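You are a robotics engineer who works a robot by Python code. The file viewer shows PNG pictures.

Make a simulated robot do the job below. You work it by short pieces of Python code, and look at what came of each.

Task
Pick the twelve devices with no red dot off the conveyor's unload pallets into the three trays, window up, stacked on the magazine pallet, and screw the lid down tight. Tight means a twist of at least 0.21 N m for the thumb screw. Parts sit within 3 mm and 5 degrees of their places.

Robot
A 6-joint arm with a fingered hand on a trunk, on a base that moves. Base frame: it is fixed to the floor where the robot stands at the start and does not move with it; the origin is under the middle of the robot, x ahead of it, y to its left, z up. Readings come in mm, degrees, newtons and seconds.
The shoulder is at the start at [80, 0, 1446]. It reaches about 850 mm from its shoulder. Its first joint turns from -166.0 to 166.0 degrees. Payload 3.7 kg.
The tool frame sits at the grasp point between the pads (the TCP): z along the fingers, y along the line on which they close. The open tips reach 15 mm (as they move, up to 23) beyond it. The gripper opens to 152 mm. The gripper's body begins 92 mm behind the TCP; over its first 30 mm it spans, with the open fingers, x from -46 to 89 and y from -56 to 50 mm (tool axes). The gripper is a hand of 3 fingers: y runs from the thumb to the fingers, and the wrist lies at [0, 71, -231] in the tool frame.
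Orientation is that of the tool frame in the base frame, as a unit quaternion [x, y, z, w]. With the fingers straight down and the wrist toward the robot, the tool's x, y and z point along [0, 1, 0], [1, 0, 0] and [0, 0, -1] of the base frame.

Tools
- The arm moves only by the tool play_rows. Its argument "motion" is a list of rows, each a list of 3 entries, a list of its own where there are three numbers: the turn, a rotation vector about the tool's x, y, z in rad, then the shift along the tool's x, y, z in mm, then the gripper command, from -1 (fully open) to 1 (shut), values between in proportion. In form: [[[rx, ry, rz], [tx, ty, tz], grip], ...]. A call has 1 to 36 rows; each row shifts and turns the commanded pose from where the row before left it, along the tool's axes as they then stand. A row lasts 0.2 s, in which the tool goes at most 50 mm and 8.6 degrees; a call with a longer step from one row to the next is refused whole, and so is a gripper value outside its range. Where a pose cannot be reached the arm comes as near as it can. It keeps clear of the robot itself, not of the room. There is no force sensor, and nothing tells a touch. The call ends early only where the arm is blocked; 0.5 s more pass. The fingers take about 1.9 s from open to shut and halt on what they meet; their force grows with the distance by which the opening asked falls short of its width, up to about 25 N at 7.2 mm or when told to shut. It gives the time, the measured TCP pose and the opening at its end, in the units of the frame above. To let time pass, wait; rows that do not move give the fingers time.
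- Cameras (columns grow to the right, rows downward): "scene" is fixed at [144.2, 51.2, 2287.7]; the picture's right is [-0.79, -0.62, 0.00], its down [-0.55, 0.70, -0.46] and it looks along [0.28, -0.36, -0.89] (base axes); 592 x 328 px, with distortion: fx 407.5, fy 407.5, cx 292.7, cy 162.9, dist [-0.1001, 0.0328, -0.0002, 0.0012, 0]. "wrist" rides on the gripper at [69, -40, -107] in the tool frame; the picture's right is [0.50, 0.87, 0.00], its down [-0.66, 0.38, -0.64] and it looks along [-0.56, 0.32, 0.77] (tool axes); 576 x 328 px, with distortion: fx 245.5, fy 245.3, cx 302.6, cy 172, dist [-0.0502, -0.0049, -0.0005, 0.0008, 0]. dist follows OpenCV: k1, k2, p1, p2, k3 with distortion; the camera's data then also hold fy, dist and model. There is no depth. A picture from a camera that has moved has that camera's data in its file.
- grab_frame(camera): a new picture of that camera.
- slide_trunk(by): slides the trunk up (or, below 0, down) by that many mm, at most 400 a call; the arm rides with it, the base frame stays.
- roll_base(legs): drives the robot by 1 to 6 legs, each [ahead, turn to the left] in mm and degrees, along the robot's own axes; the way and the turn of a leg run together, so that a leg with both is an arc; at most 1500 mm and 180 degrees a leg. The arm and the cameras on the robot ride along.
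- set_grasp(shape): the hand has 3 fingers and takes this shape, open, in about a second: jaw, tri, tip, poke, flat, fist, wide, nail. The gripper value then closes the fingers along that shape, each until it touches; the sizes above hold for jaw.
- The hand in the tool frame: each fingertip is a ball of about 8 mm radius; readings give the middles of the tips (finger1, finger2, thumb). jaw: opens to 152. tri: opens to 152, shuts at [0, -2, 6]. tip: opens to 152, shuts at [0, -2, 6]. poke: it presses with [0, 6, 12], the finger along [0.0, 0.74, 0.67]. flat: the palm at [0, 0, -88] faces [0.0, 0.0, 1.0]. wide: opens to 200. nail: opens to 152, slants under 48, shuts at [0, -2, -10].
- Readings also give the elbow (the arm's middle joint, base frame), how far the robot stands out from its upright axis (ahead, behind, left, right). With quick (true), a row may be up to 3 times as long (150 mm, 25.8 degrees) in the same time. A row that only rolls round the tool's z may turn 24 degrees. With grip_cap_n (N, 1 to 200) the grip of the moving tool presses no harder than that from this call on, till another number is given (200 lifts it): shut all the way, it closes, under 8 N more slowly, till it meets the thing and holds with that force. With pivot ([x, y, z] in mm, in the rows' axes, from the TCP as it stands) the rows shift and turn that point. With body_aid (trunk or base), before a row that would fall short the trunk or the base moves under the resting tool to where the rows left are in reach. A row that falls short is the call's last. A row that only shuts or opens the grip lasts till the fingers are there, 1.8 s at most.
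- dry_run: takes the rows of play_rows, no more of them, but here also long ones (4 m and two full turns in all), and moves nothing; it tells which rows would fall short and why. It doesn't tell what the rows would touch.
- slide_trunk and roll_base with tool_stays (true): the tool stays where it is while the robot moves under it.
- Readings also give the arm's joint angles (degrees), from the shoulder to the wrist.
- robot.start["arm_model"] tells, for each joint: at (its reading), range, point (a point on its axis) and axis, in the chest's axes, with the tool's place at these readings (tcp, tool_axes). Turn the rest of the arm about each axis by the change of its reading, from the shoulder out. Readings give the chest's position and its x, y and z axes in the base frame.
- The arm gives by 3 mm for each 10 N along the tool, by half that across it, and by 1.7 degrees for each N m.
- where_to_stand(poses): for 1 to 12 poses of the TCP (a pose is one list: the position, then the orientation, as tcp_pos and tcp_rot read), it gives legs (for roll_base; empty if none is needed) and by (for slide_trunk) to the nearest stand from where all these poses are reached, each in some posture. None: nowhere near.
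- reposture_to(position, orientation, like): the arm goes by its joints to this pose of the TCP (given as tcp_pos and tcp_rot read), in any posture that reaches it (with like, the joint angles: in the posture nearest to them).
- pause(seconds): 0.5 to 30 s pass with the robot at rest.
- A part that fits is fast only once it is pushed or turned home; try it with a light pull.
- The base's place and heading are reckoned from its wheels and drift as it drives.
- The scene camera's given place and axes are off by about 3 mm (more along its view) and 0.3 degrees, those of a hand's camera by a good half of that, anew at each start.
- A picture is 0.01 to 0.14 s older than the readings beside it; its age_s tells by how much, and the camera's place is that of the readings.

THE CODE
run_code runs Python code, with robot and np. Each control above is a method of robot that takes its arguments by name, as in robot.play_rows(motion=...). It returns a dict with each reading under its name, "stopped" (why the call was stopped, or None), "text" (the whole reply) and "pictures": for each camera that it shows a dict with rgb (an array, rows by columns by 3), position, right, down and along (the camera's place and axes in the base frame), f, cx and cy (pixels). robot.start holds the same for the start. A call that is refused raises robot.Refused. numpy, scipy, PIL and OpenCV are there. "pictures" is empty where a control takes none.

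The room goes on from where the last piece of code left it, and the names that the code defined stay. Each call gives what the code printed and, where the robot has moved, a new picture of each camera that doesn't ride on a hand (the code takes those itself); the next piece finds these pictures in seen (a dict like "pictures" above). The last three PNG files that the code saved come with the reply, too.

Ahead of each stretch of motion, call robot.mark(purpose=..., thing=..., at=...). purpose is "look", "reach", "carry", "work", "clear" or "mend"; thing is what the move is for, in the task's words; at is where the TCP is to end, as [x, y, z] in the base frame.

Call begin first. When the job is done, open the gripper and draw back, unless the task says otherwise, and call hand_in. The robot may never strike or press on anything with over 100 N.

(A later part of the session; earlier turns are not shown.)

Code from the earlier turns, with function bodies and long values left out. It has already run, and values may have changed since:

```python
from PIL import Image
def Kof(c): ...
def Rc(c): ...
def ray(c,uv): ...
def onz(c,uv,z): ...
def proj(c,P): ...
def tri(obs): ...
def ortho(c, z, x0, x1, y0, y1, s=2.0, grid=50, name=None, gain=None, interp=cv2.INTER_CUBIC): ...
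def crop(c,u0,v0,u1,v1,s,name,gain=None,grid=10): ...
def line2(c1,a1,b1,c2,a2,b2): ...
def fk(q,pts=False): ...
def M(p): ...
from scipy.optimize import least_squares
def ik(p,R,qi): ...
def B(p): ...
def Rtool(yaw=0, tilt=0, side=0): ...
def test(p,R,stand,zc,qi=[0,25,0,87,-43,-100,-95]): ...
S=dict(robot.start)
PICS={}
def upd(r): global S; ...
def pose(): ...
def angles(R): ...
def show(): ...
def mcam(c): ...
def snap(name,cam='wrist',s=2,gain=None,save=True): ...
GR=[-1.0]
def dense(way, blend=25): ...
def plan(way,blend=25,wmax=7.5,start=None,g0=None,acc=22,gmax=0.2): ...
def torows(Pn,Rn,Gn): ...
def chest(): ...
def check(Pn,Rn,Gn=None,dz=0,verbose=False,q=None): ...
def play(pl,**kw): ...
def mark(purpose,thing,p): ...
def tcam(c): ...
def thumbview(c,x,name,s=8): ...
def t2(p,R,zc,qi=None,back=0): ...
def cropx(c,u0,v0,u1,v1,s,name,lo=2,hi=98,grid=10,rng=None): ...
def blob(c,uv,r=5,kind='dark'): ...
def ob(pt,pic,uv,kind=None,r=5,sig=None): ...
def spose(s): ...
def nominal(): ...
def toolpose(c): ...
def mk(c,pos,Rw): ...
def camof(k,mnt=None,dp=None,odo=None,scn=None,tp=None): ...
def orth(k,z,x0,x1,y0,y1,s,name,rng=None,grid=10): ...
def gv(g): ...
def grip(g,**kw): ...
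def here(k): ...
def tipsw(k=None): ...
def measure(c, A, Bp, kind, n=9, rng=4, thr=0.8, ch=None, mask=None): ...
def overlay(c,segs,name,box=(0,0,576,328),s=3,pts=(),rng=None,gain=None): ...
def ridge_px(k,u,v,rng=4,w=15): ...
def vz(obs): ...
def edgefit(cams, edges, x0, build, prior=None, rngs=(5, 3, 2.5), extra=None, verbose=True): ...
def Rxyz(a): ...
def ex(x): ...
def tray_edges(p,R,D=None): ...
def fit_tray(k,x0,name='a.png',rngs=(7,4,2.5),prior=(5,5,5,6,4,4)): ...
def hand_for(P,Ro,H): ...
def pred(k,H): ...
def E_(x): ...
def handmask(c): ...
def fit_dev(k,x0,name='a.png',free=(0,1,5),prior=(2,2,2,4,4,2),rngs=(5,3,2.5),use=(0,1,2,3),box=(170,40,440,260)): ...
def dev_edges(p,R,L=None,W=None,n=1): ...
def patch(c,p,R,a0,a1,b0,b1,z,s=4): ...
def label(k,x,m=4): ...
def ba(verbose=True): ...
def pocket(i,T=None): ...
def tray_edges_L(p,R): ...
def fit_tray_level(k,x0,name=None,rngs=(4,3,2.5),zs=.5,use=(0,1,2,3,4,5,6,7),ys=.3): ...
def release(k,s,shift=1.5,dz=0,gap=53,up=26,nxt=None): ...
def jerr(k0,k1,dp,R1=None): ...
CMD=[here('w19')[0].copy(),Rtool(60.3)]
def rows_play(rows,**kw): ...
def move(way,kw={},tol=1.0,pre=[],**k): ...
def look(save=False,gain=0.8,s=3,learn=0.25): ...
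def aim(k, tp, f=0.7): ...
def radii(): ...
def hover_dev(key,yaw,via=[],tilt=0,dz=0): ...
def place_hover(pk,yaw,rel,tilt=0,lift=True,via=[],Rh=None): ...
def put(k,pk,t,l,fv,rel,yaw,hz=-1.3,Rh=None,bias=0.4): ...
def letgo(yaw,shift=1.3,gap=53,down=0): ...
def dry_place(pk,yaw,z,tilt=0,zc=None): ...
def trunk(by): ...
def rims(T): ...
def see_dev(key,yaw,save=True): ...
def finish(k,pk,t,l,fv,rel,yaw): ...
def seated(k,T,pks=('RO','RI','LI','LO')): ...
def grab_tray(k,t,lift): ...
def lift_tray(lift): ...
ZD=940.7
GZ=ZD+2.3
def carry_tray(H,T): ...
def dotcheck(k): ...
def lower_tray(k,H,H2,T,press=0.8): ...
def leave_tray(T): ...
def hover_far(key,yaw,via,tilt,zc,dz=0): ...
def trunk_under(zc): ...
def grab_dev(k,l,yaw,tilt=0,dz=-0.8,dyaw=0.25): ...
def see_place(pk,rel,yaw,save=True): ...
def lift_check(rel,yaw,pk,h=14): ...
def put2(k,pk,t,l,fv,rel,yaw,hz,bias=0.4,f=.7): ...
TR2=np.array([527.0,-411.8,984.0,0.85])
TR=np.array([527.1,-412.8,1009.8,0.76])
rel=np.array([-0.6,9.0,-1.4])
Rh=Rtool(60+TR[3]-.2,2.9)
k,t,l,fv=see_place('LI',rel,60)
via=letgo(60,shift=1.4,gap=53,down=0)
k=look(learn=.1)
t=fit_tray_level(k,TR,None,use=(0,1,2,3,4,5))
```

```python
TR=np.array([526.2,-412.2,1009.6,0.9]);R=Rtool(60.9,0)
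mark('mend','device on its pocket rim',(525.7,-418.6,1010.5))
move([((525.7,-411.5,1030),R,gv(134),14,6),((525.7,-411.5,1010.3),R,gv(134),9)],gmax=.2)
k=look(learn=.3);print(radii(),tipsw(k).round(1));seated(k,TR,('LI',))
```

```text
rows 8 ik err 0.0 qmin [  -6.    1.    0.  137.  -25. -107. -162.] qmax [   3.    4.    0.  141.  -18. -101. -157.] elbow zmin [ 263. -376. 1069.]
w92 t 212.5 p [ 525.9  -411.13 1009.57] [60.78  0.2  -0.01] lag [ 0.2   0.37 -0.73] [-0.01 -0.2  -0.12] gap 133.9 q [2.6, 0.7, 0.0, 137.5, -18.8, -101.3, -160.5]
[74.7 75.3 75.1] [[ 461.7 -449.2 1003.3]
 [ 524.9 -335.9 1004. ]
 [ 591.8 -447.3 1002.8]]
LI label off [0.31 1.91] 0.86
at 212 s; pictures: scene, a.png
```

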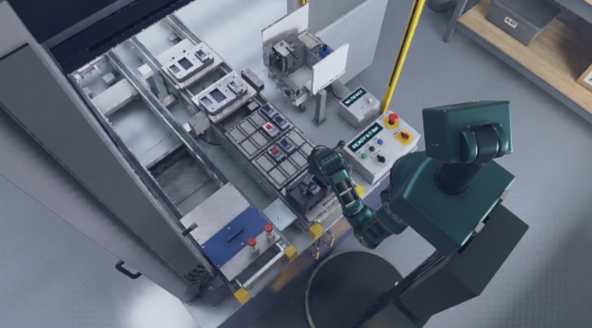

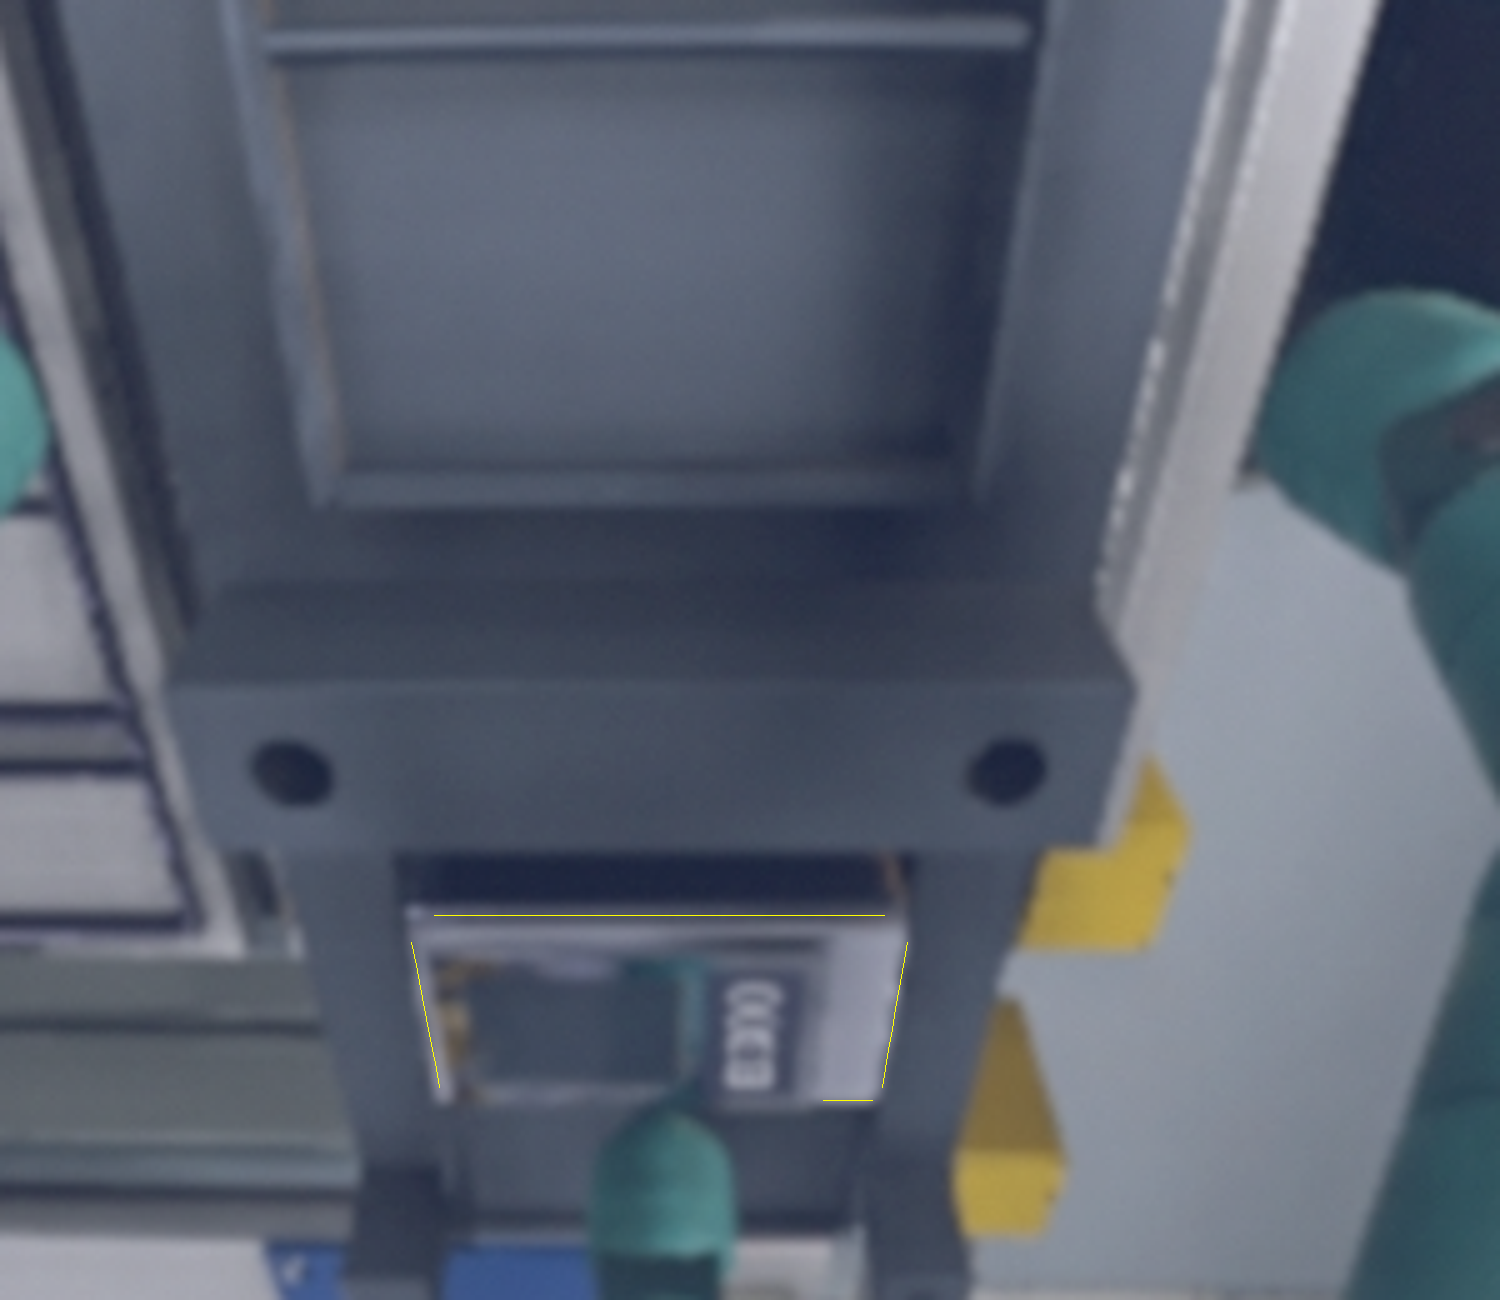

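```python
for kk,T_ in (('w46',TR2),('w47',TR2),('w91',TR),('w92',TR)):
    t=fit_tray_level(kk,T_,None,use=(0,1,2,3,4,5),zs=1.0);x0=np.r_[pocket('LI',t)+[0,0,-5.2],0,0,t[3]];print(kk,label(kk,x0,6)[0]-x0[:3])
ims=[]
for kk,T_ in (('w46',TR2),('w47',TR2),('w92',TR)):
    t=fit_tray_level(kk,T_,None,use=(0,1,2,3,4,5),zs=1.0);c=camof(kk);q=proj(c,pocket('LI',t)+[0,0,-5.2])[0].astype(int)
    ims.append(overlay(c,[e[:2] for e in dev_edges(pocket('LI',t)+[0,0,-5.2],Rxyz([0,0,t[3]]))],None,(q[0]-65,q[1]-35,q[0]+65,q[1]+30),8,rng=(20,170)))
I=Image.new('RGB',(ims[0].width,ims[0].height*3))
for i,m in enumerate(ims): I.paste(m,(0,i*m.height))
I.save('a.png')
```

```text
w46 tray [ 526.41 -410.86  983.38    0.94] +- [0.07 0.12 0.15 0.07]
w46 [0.54 3.35 0.  ]
w47 tray [ 526.94 -410.98  983.29    0.87] +- [0.06 0.12 0.13 0.05]
w47 [0.39 0.97 0.  ]
w91 tray [ 525.94 -412.14 1009.07    0.99] +- [0.1  0.09 0.26 0.09]
w91 [-0.6  3.9  0. ]
w92 tray [ 527.17 -412.44 1009.16    0.96] +- [0.07 0.13 0.15 0.06]
w92 [-0.64  2.65  0.  ]
w46 tray [ 526.41 -410.86  983.38    0.94] +- [0.07 0.12 0.15 0.07]
w47 tray [ 526.94 -410.98  983.29    0.87] +- [0.06 0.12 0.13 0.05]
w92 tray [ 527.17 -412.44 1009.16    0.96] +- [0.07 0.13 0.15 0.06]
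at 212 s; pictures: a.png
```

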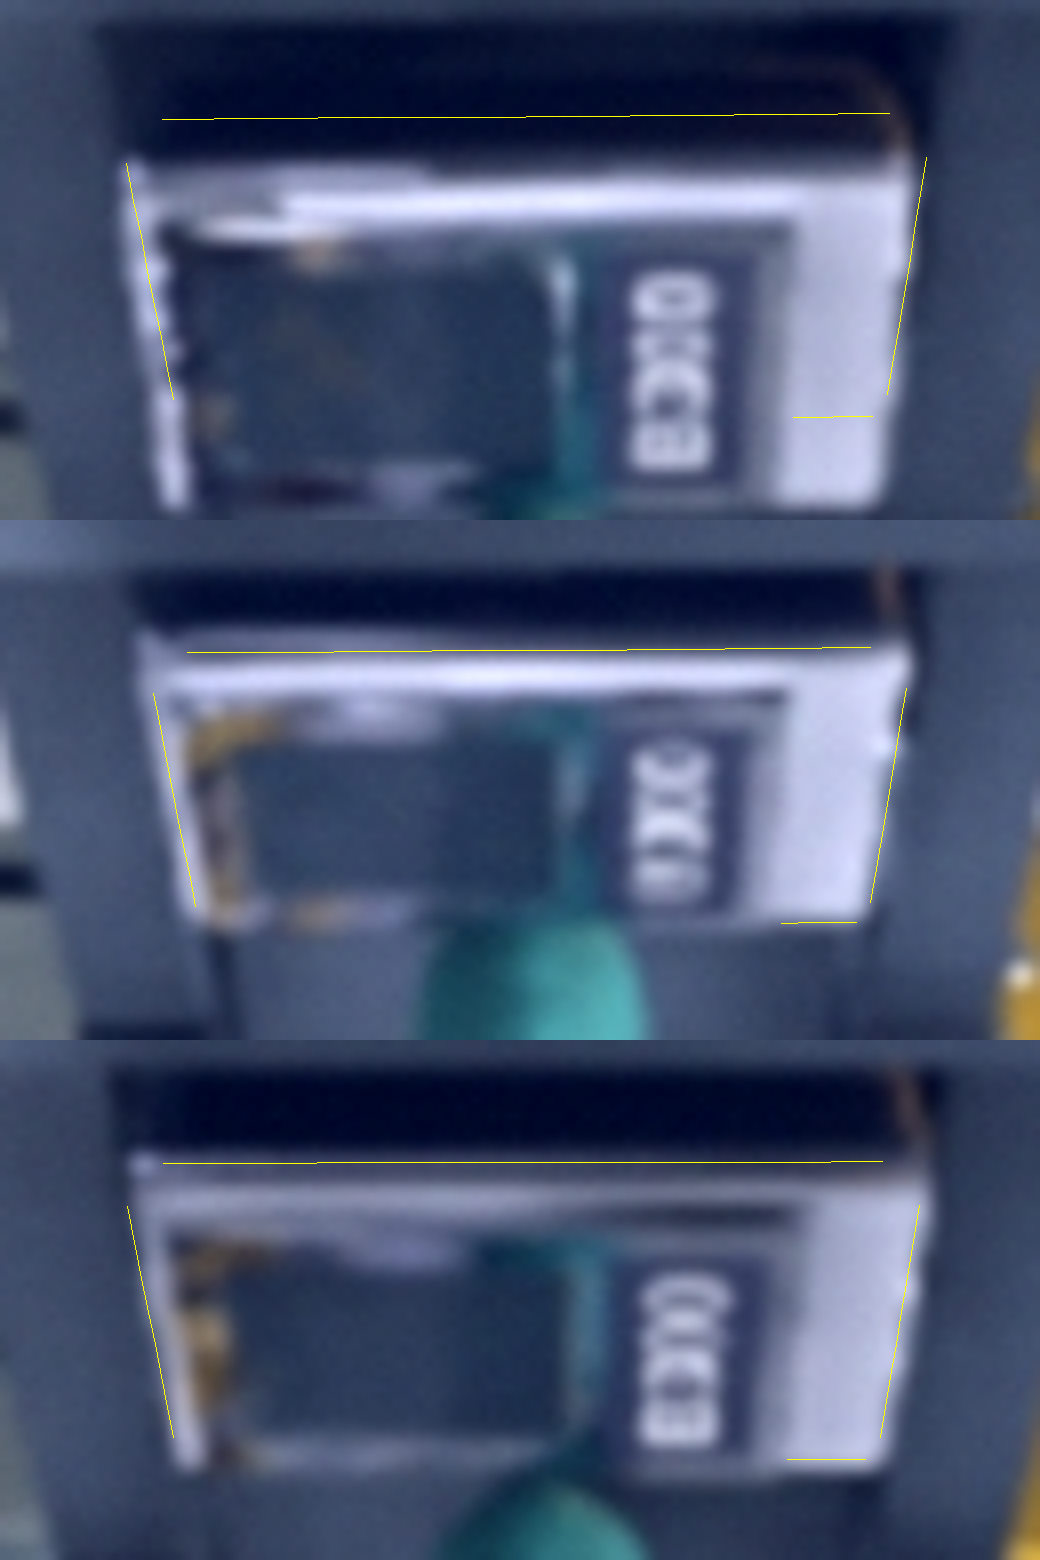

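```python
move([(CMD[0]+[0,-8.2,-.3],CMD[1],GR[0],4)])
k=look(learn=.2);print(radii(),tipsw(k).round(1))
t=fit_tray_level(k,TR,None,use=(0,1,2,3,4,5),zs=1.0);x0=np.r_[pocket('LI',t)+[0,0,-5.2],0,0,t[3]];print(label(k,x0,5)[0]-x0[:3])
c=camof(k);q=proj(c,x0[:3])[0].astype(int)
overlay(c,[e[:2] for e in dev_edges(x0[:3],Rxyz([0,0,t[3]]))],'a.png',(q[0]-65,q[1]-35,q[0]+65,q[1]+30),8,rng=(20,170))
```

```text
rows 3 ik err 0.0 qmin [   3.    1.    0.  137.  -18. -101. -162.] qmax [   5.    1.    0.  137.  -17. -101. -161.] elbow zmin [ 263. -377. 1069.]
w93 t 213.4 p [ 526.1  -419.07 1010.27] [60.82  0.1   0.06] lag [0.35 0.52 0.48] [ 0.06 -0.04 -0.04] gap 134.7 q [4.6, 1.0, 0.0, 137.3, -17.5, -101.0, -161.8]
[74.7 75.2 75.5] [[ 461.9 -457.2 1004. ]
 [ 524.  -343.9 1005.3]
 [ 591.8 -456.3 1003.8]]
w93 tray [ 526.51 -411.88 1009.31    1.08] +- [0.07 0.14 0.16 0.07]
[-0.42  0.96  0.  ]
at 213 s; pictures: scene, a.png
```

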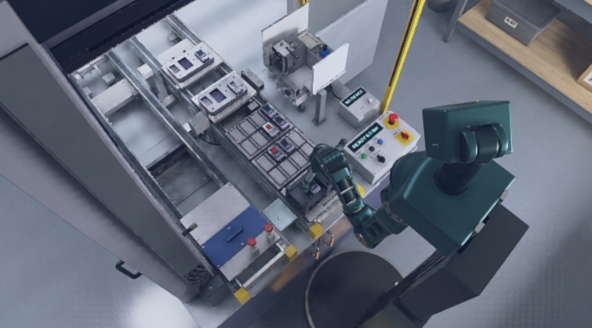

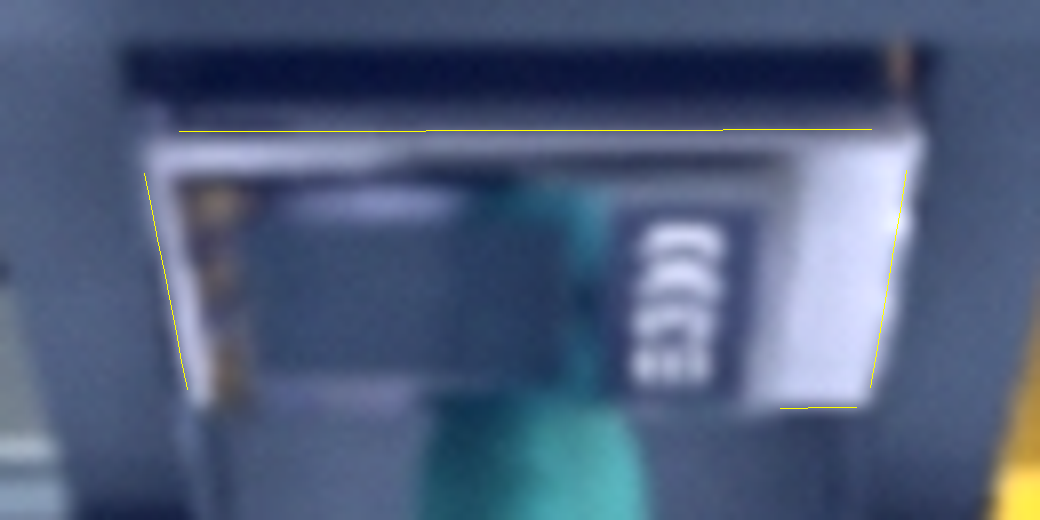

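```python
TR=np.array([526.5,-412.0,1009.6,0.95]);qi=[6,70,0,50,-18,-80,-150]
for tilt in (2.4,2.7,3.0):
    print(tilt,[t2((894.5,-504,941),Rtool(60,tilt),zc,qi) for zc in (1175,1195)],t2((894.5,-504,967),Rtool(60,tilt),1185,qi))
for P1 in [(858,-497,995),(865,-499,1000)]:
    print(t2(P1,Rtool(60,3.2),1409,qi),t2(P1,Rtool(60,3.2),1185,qi))
```

```text
2.4 ['[  12   84   13  -16  -58 -155] e0 elb [ 562 -428 1171]', '[  12   82   13  -16  -56 -154] e1 elb [ 562 -428 1180]'] [  12   85   13  -15  -59 -155] e0 elb [ 562 -428 1191]
2.7 ['[  12   81   19  -15  -60 -156] e0 elb [ 562 -428 1156]', '[  12   80   16  -16  -57 -155] e0 elb [ 561 -428 1172]'] [  12   83   19  -15  -62 -156] e0 elb [ 562 -428 1176]
3.0 ['[  12   79   23  -15  -62 -156] e0 elb [ 561 -428 1147]', '[  12   78   21  -15  -59 -155] e0 elb [ 560 -428 1160]'] [  12   81   23  -15  -63 -156] e0 elb [ 562 -428 1166]
[  11   57   34  -17  -51 -152] e0 elb [ 525 -422 1252] [  11   70   55  -13  -84 -162] e0 elb [ 552 -426 1101]
[  12   60   27  -18  -48 -151] e0 elb [ 534 -424 1271] [  12   72   51  -13  -82 -161] e0 elb [ 555 -427 1114]
at 213 s; pictures: none, as the robot has not moved
```

```python
p=CMD[0].copy();R=CMD[1].copy()
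mark('clear','device in the tray',p+[0,3,35])
move([(p+[0,3,2],R,GR[0],5,2),(p+[0,3,14],R,GR[0],12,0),(p+[3,3,36],R,GR[0],26,12),((640,-445,1042),Rtool(60.3,1),gv(95),44,60),((860,-498,997),Rtool(60.25,3.2),gv(64),46)],acc=18) if False else None
mark('reach','device, row 4 place 4',(894.5,-504,942))
move([(p+[0,3,2],R,GR[0],5,2),(p+[0,3,14],R,GR[0],12,0),(p+[3,3,36],R,GR[0],26,12),((640,-445,1042),Rtool(60.3,1),gv(95),44,60),((860,-498,997),Rtool(60.25,3.2),gv(65),46)],acc=18)
trunk_under(1180)
move([((894.7,-503.8,GZ+24),Rtool(60.25,2.75),gv(65),18)])
k,l,sc=see_dev((4,4),60)
```

```text
rows 12 ik err 0.0 qmin [   4.    1.    0.   32.  -18. -109. -164.] qmax [  12.   58.    0.  140.  -14.  -50. -152.] elbow zmin [ 263. -378. 1069.]
chest z 1183.0 tcp moved [-1.29 -0.82 -1.5 ] off cmd [-0.62 -0.01 -0.4 ] took 3.799999999999983
rows 3 ik err 0.0 qmin [  12.   71.    0.   20.  -15.  -84. -162.] qmax [  12.   82.    0.   54.  -13.  -63. -157.] elbow zmin [ 553. -427. 1103.]
w94 t 221.3 p [ 895.83 -503.17  965.72] [60.42  2.71  0.23] lag [ 1.13  0.63 -1.28] [0.22 0.04 0.17] gap 64.5 q [11.5, 83.3, 0.0, 18.0, -14.6, -61.4, -156.2]
edges [(0, 0, 19, -0.0), (0, 1, 12, 0.0)]
w94 dev [ 901.07 -493.56  940.7     0.      0.      0.72] +- [0.07 0.07 0.2 ] rel TCP [  5.24   9.61 -25.02]
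label [ 900.92 -492.42  940.7 ] 0.85 shift [ 0.72 -0.72] radii [41.2 40.2 40.8]
at 221 s; pictures: scene, pick.png
```

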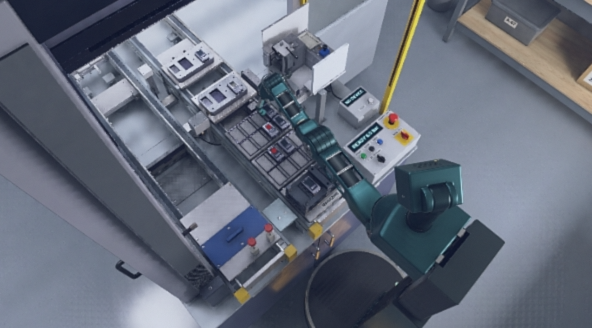

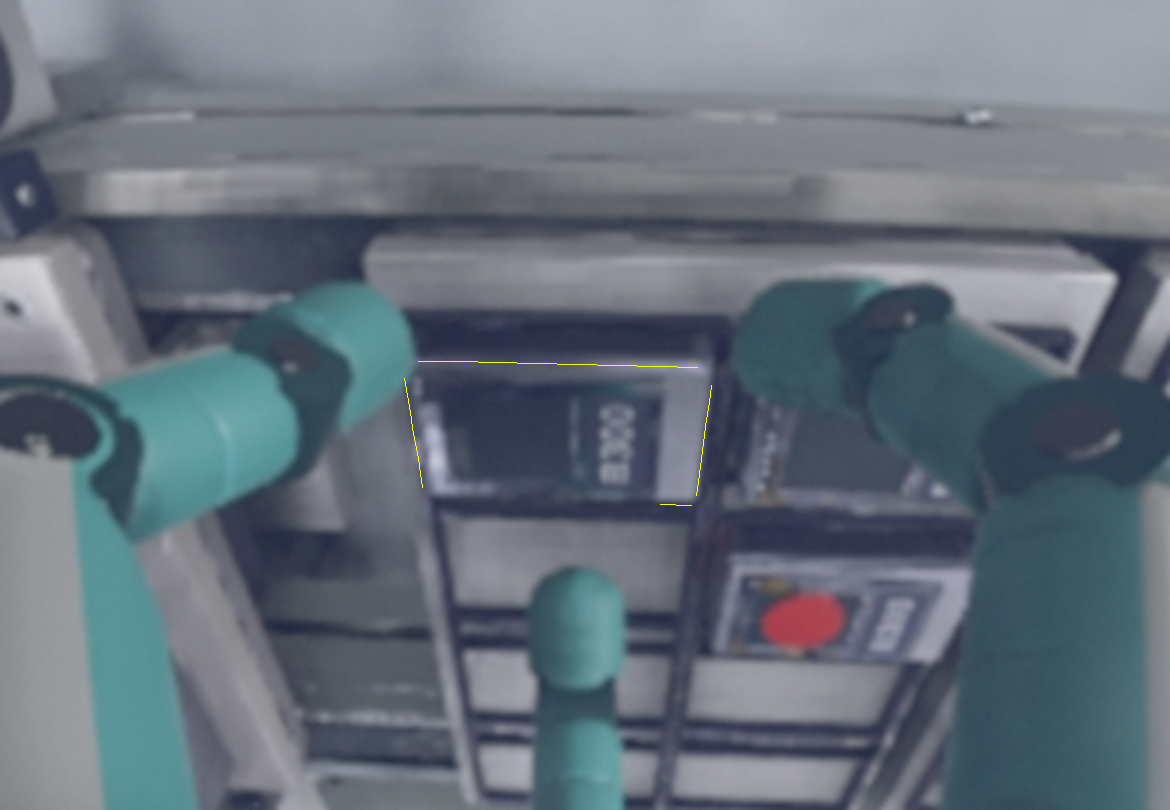

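```python
l=np.array([900.9,-492.8,ZD]);R=Rtool(60.25,2.7);want=np.array([l[0]-5.3,l[1]-12.0,941.4])
tp=aim(k,want,.5)
move([(tp+[0,0,13],R,GR[0],12,0),(tp,R,GR[0],6)])
k1=look(learn=0);e=want-here(k1)[0];print(e,tipsw(k1).round(1),label(k1,np.r_[l,0,0,0]))
```

```text
rows 4 ik err 0.0 qmin [  12.   81.    0.   17.  -15.  -62. -156.] qmax [  12.   83.    0.   20.  -15.  -58. -155.] elbow zmin [ 562. -429. 1167.]
w95 t 222.8 p [ 894.78 -505.49  942.42] [60.46  2.81  0.37] lag [-0.4  -0.46  0.54] [ 0.36 -0.11  0.2 ] gap 64.5 q [11.8, 81.1, 0.0, 17.9, -14.7, -59.1, -155.8]
[ 0.82  0.69 -1.02] [[ 859.3 -525.8  933.9]
 [ 896.1 -465.3  936.4]
 [ 930.4 -525.8  937.6]] (array([ 899.99, -491.58,  940.7 ]), 0.8632925748825073)
at 223 s; pictures: scene
```

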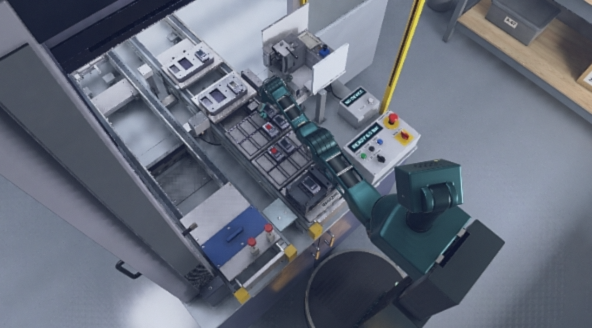

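```python
rows_play([[[0,0,0],(CMD[1].T@np.array([0,1.3,-1.5])).tolist(),GR[0]],[[0,0,0],[0,0,0],GR[0]]])
print(pose()[0])
rows_play([[[0,0,0],[0,0,0],gv(31)]],grip_cap_n=6)
k2=look(learn=0.15);p=here(k2)[0];print(radii(),tipsw(k2).round(1));l2,sc=label(k2,np.r_[900.3,-492,ZD,0,0,0]);rel=l2-p;print(l2,sc,rel)
cropx(PICS[k2],220,110,370,220,8,'a.png')
```

```text
[ 894.28 -504.    941.4 ]
w96 t 224.6 p [ 894.49 -503.67  941.72] [60.46  2.57 -0.06] lag [-0.68  0.06  1.34] [-0.06  0.13  0.21] gap 48.5 q [11.5, 81.2, 0.0, 15.4, -15.5, -56.9, -154.9]
[30.1 33.8 29. ] [[ 869.  -519.2  935.6]
 [ 894.9 -469.8  935.5]
 [ 919.7 -518.4  938.3]]
[ 899.77 -492.16  940.7 ] 0.8337637782096863 [ 5.28 11.52 -1.02]
at 225 s; pictures: scene, a.png
```

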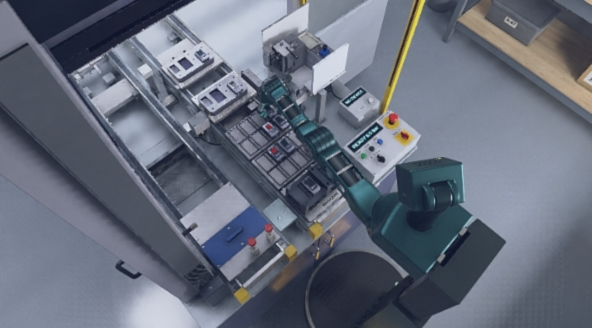

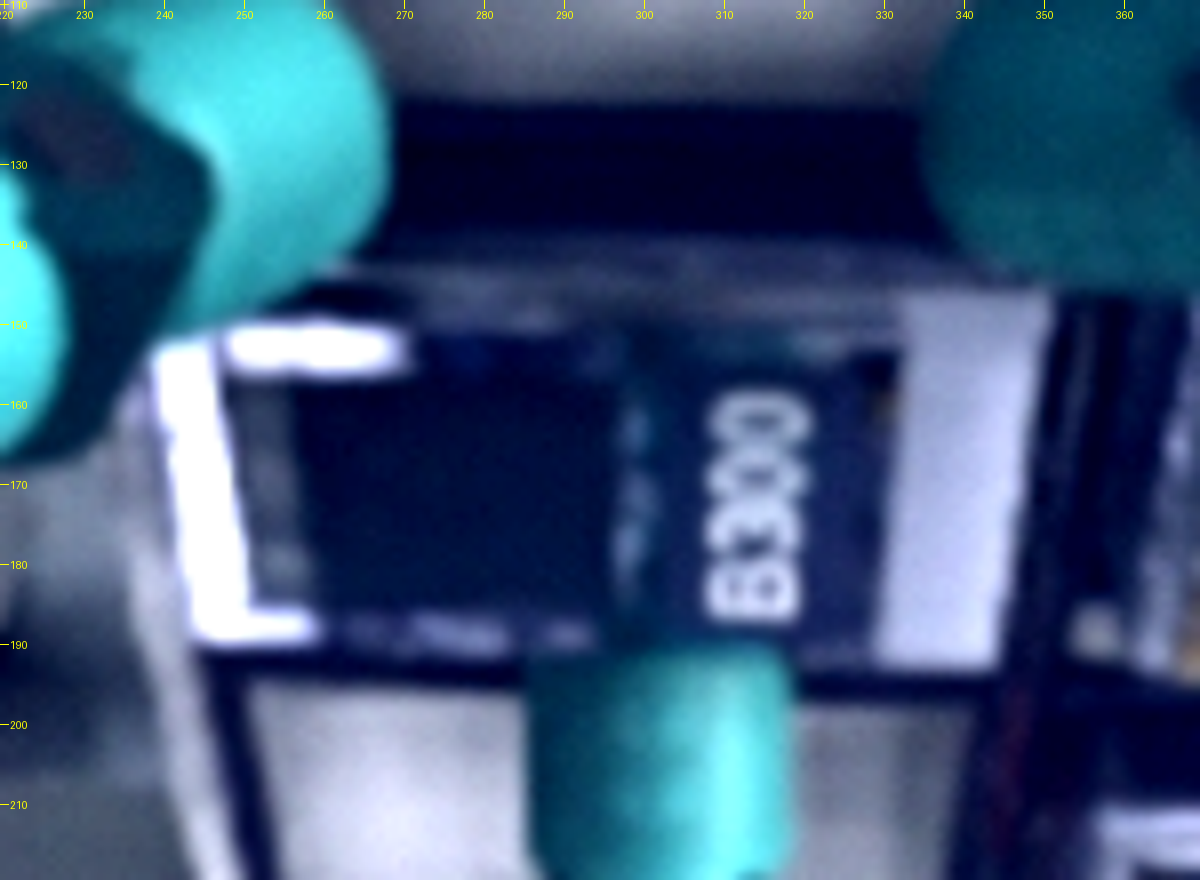

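```python
mark('mend','device, row 4 place 4, grip off centre',(896.6,-501.6,941.7))
rows_play([[[0,0,0],[0,0,0],gv(57)]])
move([(CMD[0]+[2.3,2.0,0.2],Rtool(60.25,3.1),GR[0],3)])
k1=look(learn=0);print(tipsw(k1).round(1),label(k1,np.r_[900.3,-492,ZD,0,0,0])[0]-here(k1)[0])
```

```text
rows 1 ik err 0.8 qmin [  11.   82.    0.   13.  -16.  -56. -154.] qmax [  12.   82.    0.   13.  -16.  -55. -154.] elbow zmin [ 562. -427. 1178.]
w97 t 226.5 p [ 898.52 -502.17  940.48] [60.34  3.2  -0.01] lag [ 1.14 -0.44 -0.3 ] [-0.01 -0.1   0.09] gap 58.8 q [11.3, 83.4, 0.0, 12.0, -16.0, -55.4, -154.0]
[[ 866.7 -520.8  933.1]
 [ 898.5 -464.8  934.5]
 [ 930.8 -520.6  936.2]] [2.25 9.58 0.22]
at 227 s; pictures: scene
```

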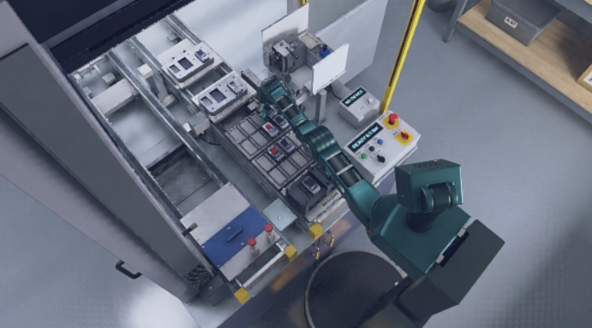

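```python
rows_play([[[0,0,0],(CMD[1].T@np.array([-.4,0,.8])).tolist(),gv(50)],[[0,0,0],[0,0,0],gv(42)]],grip_cap_n=6)
k2=look(learn=0.15);p=here(k2)[0];print(radii(),tipsw(k2).round(1));l2,sc=label(k2,np.r_[900.3,-492,ZD,0,0,0]);rel=l2-p;print(l2,sc,rel)
assert 44<S['finger_gap']<54
mark('carry','device to its pocket in the tray',pocket('LO')+[-2,-9,0])
R=CMD[1].copy();p=CMD[0].copy()
move([(p+[-.3,0,4],R,GR[0],1.6,0),(p+[-.6,0,17],R,GR[0],7)],tol=2)
k=look(learn=.15);p=here(k)[0];l,sc=label(k,np.r_[p+[rel[0],9.5,rel[2]],0,0,0]);print('held',l-p,round(sc,2),radii(),tipsw(k).round(1))
cropx(PICS[k],220,110,370,220,8,'a.png')
```

```text
w98 t 227.7 p [ 897.92 -502.39  941.9 ] [60.46  3.21 -0.04] lag [ 0.95 -0.66  0.32] [-0.05 -0.11  0.21] gap 49.8 q [11.4, 83.5, 0.0, 12.0, -15.9, -55.4, -154.2]
[30.9 33.8 30.1] [[ 871.3 -517.6  935.4]
 [ 898.2 -468.6  936.4]
 [ 924.4 -517.1  938.4]]
[ 900.14 -491.84  940.7 ] 0.7913669347763062 [ 2.22 10.55 -1.2 ]
rows 5 ik err 0.0 qmin [  11.   85.    0.    6.  -16.  -54. -153.] qmax [  11.   88.    0.    9.  -16.  -53. -153.] elbow zmin [ 563. -428. 1187.]
w99 t 229.3 p [ 895.36 -501.49  957.89] [59.93  3.05 -0.01] lag [-1.15  0.34 -0.74] [ 0.02  0.07 -0.35] gap 48.6 q [11.2, 84.9, 0.0, 15.4, -15.5, -60.3, -155.1]
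held [ 2.81  9.59 -1.2 ] 0.8 [29.7 33.8 29.3] [[ 870.1 -516.6  951.4]
 [ 895.9 -467.7  952.4]
 [ 920.7 -516.6  953.3]]
at 229 s; pictures: scene, a.png
```

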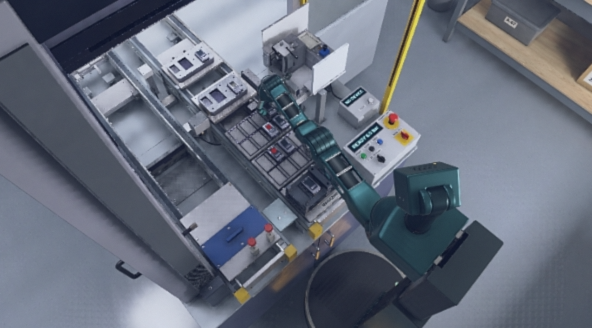

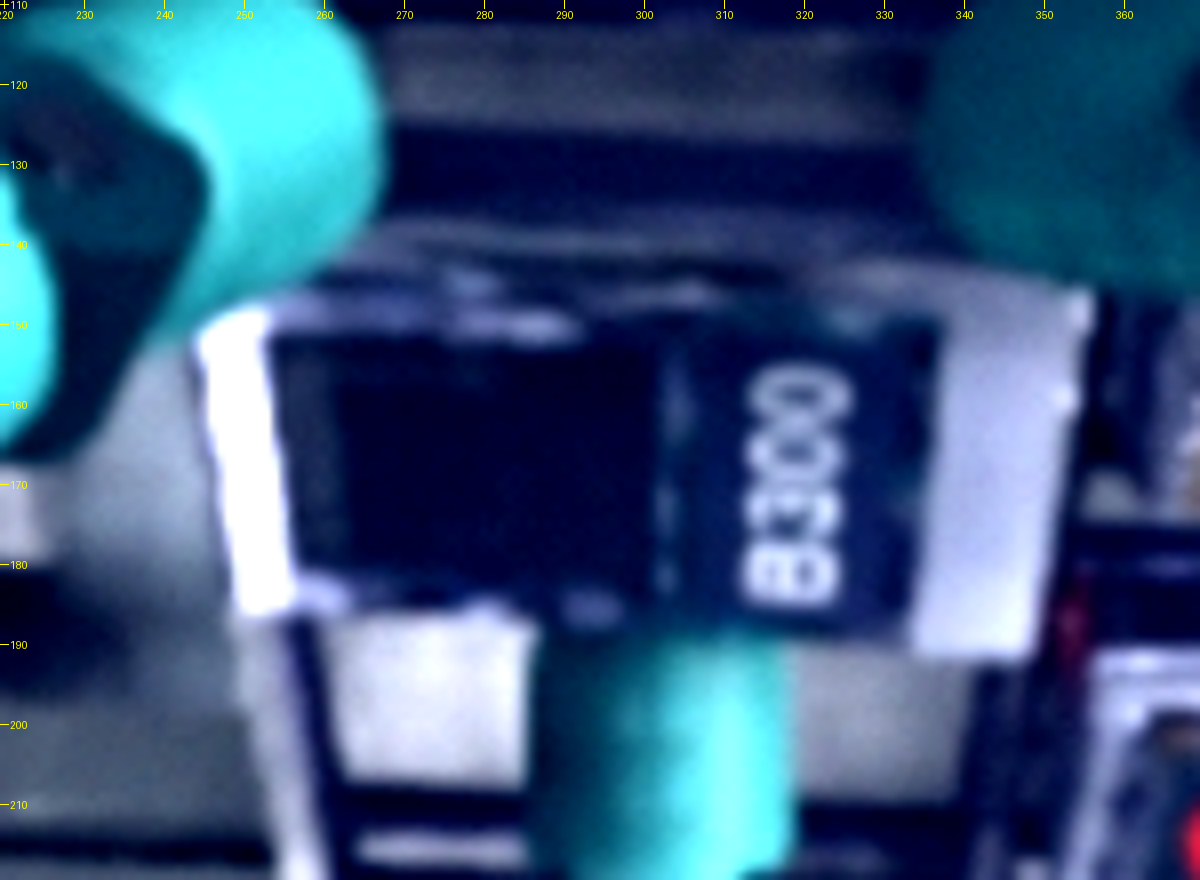

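```python
cropx(PICS['w98'],220,110,370,220,8,'a.png')
snap('w99b',save=False)
cropx(PICS['w99b'],220,110,370,220,8,'b.png')
print(S['fingertips'])
```

```text
[[25.9, 14.5, 5.1], [-29.4, 16.7, 5.5], [0.5, -29.3, 5.9]]
at 229 s; pictures: a.png, b.png
```

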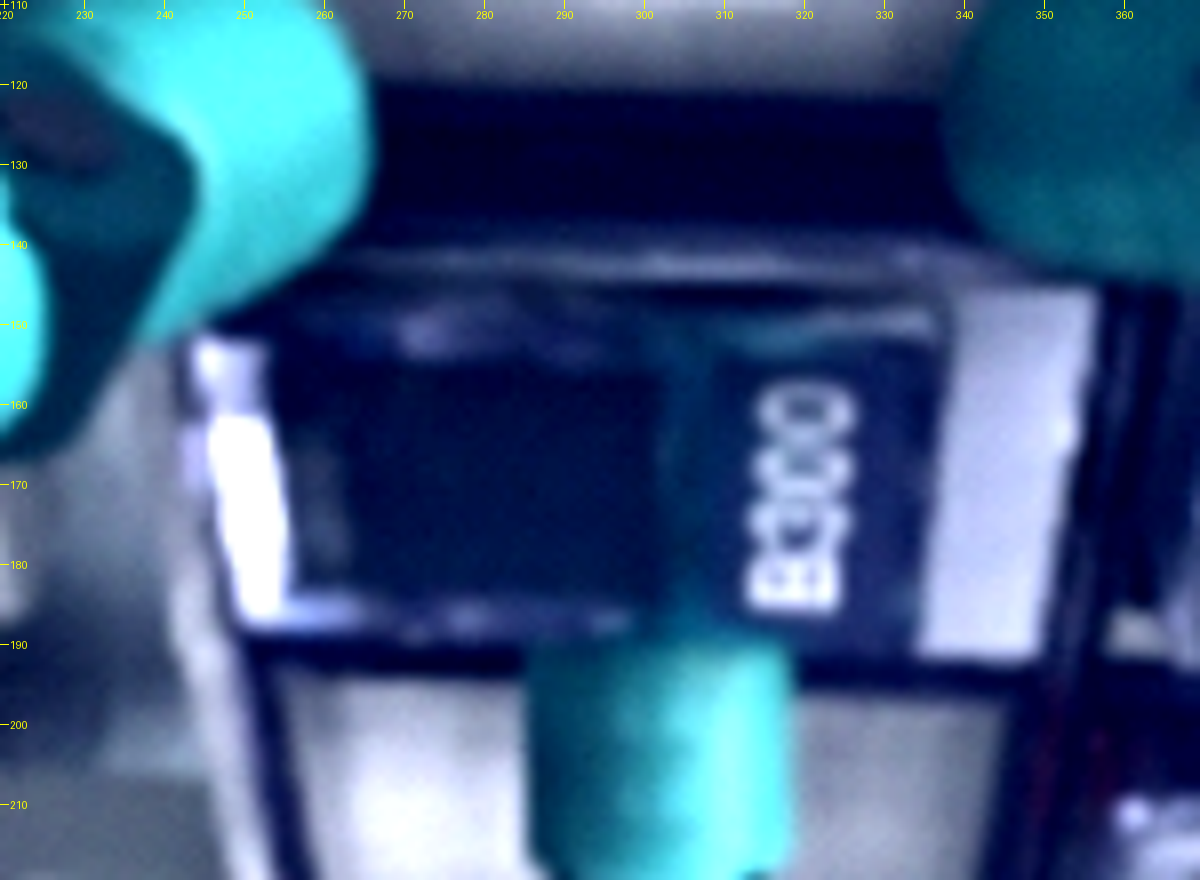

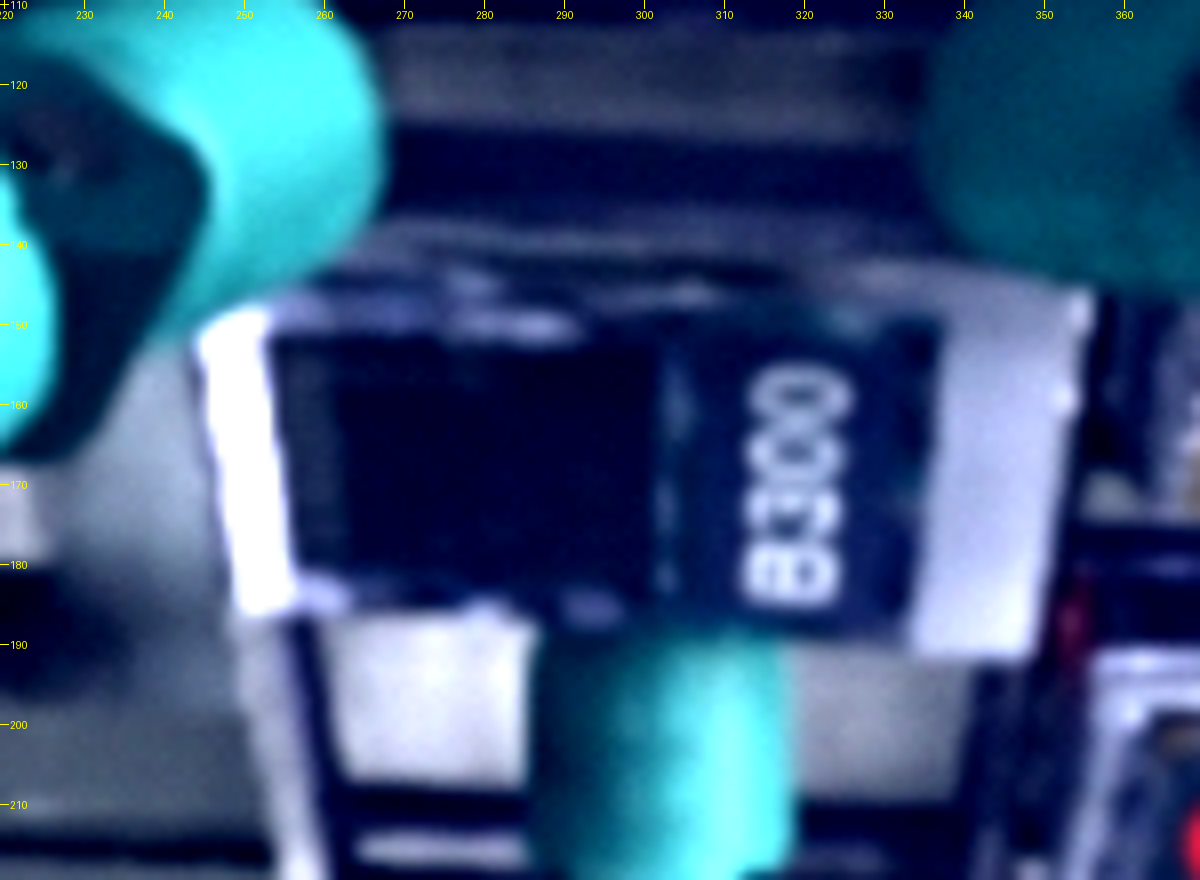

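```python
Rh=Rtool(60+TR[3],4.2)
move([(CMD[0]+[-5,0,16],CMD[1],GR[0],14,10),((860,-498,985.),Rh,GR[0],18)],acc=10,tol=2)
trunk_under(1405)
k=look(learn=.15);p=here(k)[0];l,sc=label(k,np.r_[p+[2.8,9.5,-2],0,0,0]);print('held',l-p,round(sc,2),radii(),tipsw(k).round(1))
cropx(PICS[k],220,110,370,220,8,'a.png')
```

```text
rows 4 ik err 0.0 qmin [  11.   70.    0.   17.  -15.  -84. -162.] qmax [  12.   84.    0.   56.  -12.  -61. -156.] elbow zmin [ 552. -428. 1085.]
chest z 1404.4 tcp moved [-0.45 -2.2  -2.1 ] off cmd [-0.72 -3.16 -2.4 ] took 4.099999999999994
w100 t 234.7 p [ 859.2  -500.15  982.62] [60.72  4.02  0.01] lag [-0.09  1.02  0.02] [ 0.03  0.18 -0.23] gap 48.6 q [11.7, 56.7, 0.0, 32.9, -16.8, -48.8, -152.5]
held [ 2.83  9.91 -2.  ] 0.82 [29.7 33.8 29.3] [[ 834.3 -515.6  975.8]
 [ 859.4 -466.3  977.1]
 [ 884.9 -514.9  978.5]]
at 235 s; pictures: scene, a.png
```

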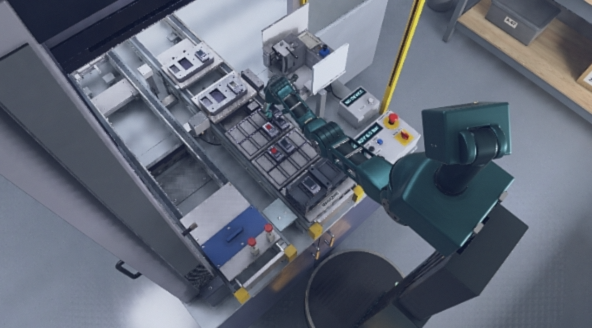

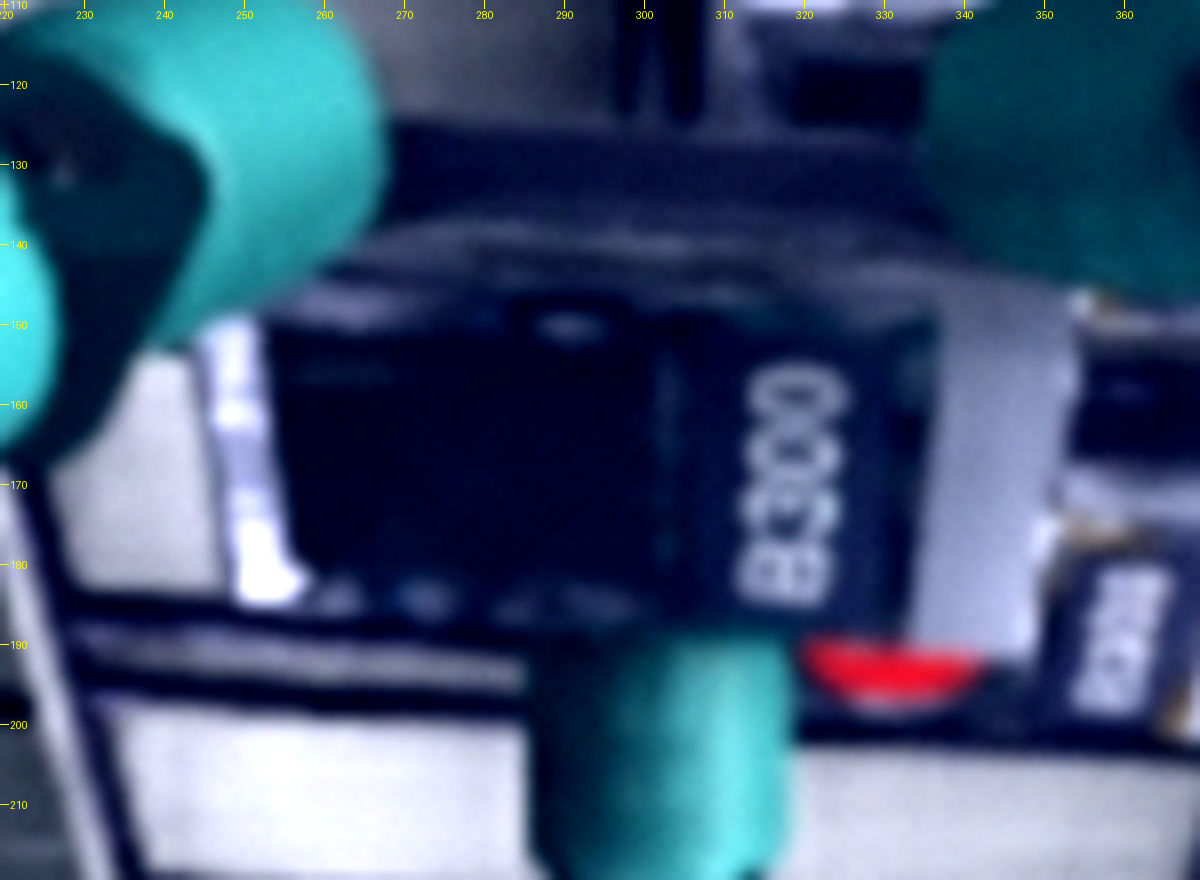

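```python
a98=[(349,191.7),(334.7,191.5),(356,146),(250,188),(243.5,152),(318.5,186),(320.3,157.5)]
a100=[(348,191.8),(333.2,190.8),(355,145.5),(249.8,185.3),(244.3,148.5),(317.5,185),(319.3,155.2)]
c0_=np.array([900.2,-492.5,940.7]);P0=np.array([onz(camof('w98'),q,z) for q,z in zip(a98,[940.7,941,940.7,941,941,942.2,942.2])])-c0_
p,R=here(k)
r=least_squares(lambda x:np.r_[(proj(camof(k),x[:3]+P0@Rxyz(x[3:]).T)-a100).ravel(),(x[1]-(p[1]+9.3))/1.0,(x[5]-.6)/1.5],np.r_[p+[2.8,9.3,-2],0,0,0]);xd=r.x;print(xd,xd[:3]-p,r.fun.round(1))
Hd=(R.T@(xd[:3]-p),R.T@Rxyz(xd[3:]));print('tips in device frame',((tipsw(k)-xd[:3])@Rxyz(xd[3:])).round(1))
ph,Rh=hand_for(pocket('LO')+[0,.5,-3],Rxyz([0,0,TR[3]]),Hd);print(ph,angles(Rh))
```

```text
[ 861.98 -490.41  979.89    1.62    1.46    0.03] [ 2.78  9.74 -2.73] [-0.  -0.1  0.5  0.3 -0.  -0.5  0.  -0.2 -0.4 -0.1 -0.1 -0.1  0.   0.5  0.4 -0.4]
tips in device frame [[-27.6 -25.4  -4.1]
 [ -2.5  24.   -3.5]
 [ 22.9 -24.5  -0.1]]
[ 522.23 -326.22 1009.53] [61.64  5.5  -1.52]
at 235 s; pictures: none, as the robot has not moved
```

```python
Rh=Rtool(61.3,5.3,-1.2);rel=np.array([2.8,9.7,-2.6])
tp=np.r_[pocket('LO')[:2]-[rel[0],9.2],TR[2]-rel[2]+16];g=GR[0]
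mark('carry','device to its pocket in the tray',np.r_[tp[:2],tp[2]-19])
move([((800,-468,1000),Rh,g,32,30),((620,-350,1046),Rh,g,36,40),(np.r_[tp[:2],1046],Rh,g,28,14),(tp,Rh,g,10)],acc=12)
k,t,l,fv=see_place('LO',rel,60)
x0=np.r_[pocket('LI',t)+[0,0,-5.2],0,0,t[3]];print('LI off',label(k,x0)[0]-x0[:3]);cropx(PICS[k],220,110,370,220,8,'a.png')
```

```text
rows 15 ik err 0.0 qmin [ -19.    2.    0.   33.  -35. -110. -157.] qmax [  12.   56.    0.  142.  -15.  -48. -149.] elbow zmin [ 266. -358. 1065.]
w101 t 238.2 p [ 523.76 -324.04 1030.4 ] [61.18  5.38 -1.34] lag [1.63 2.18 2.2 ] [-0.13 -0.08 -0.12] gap 46.2 q [-20.1, 2.7, 0.0, 140.4, -34.9, -106.9, -149.3]
w101 tray [ 526.66 -412.   1011.09    0.46] +- [0.23 3.   0.23 0.24]
label [ 523.71 -318.23 1027.8 ] 0.35 rel [-0.04  5.81 -2.6 ] finger v 5.9 radii [25.9 25.4 28.2] off pocket [-1.32 -1.22 18.2 ]
LI off [ 0.17 -0.65  0.  ]
at 238 s; pictures: scene, place.png, a.png
```

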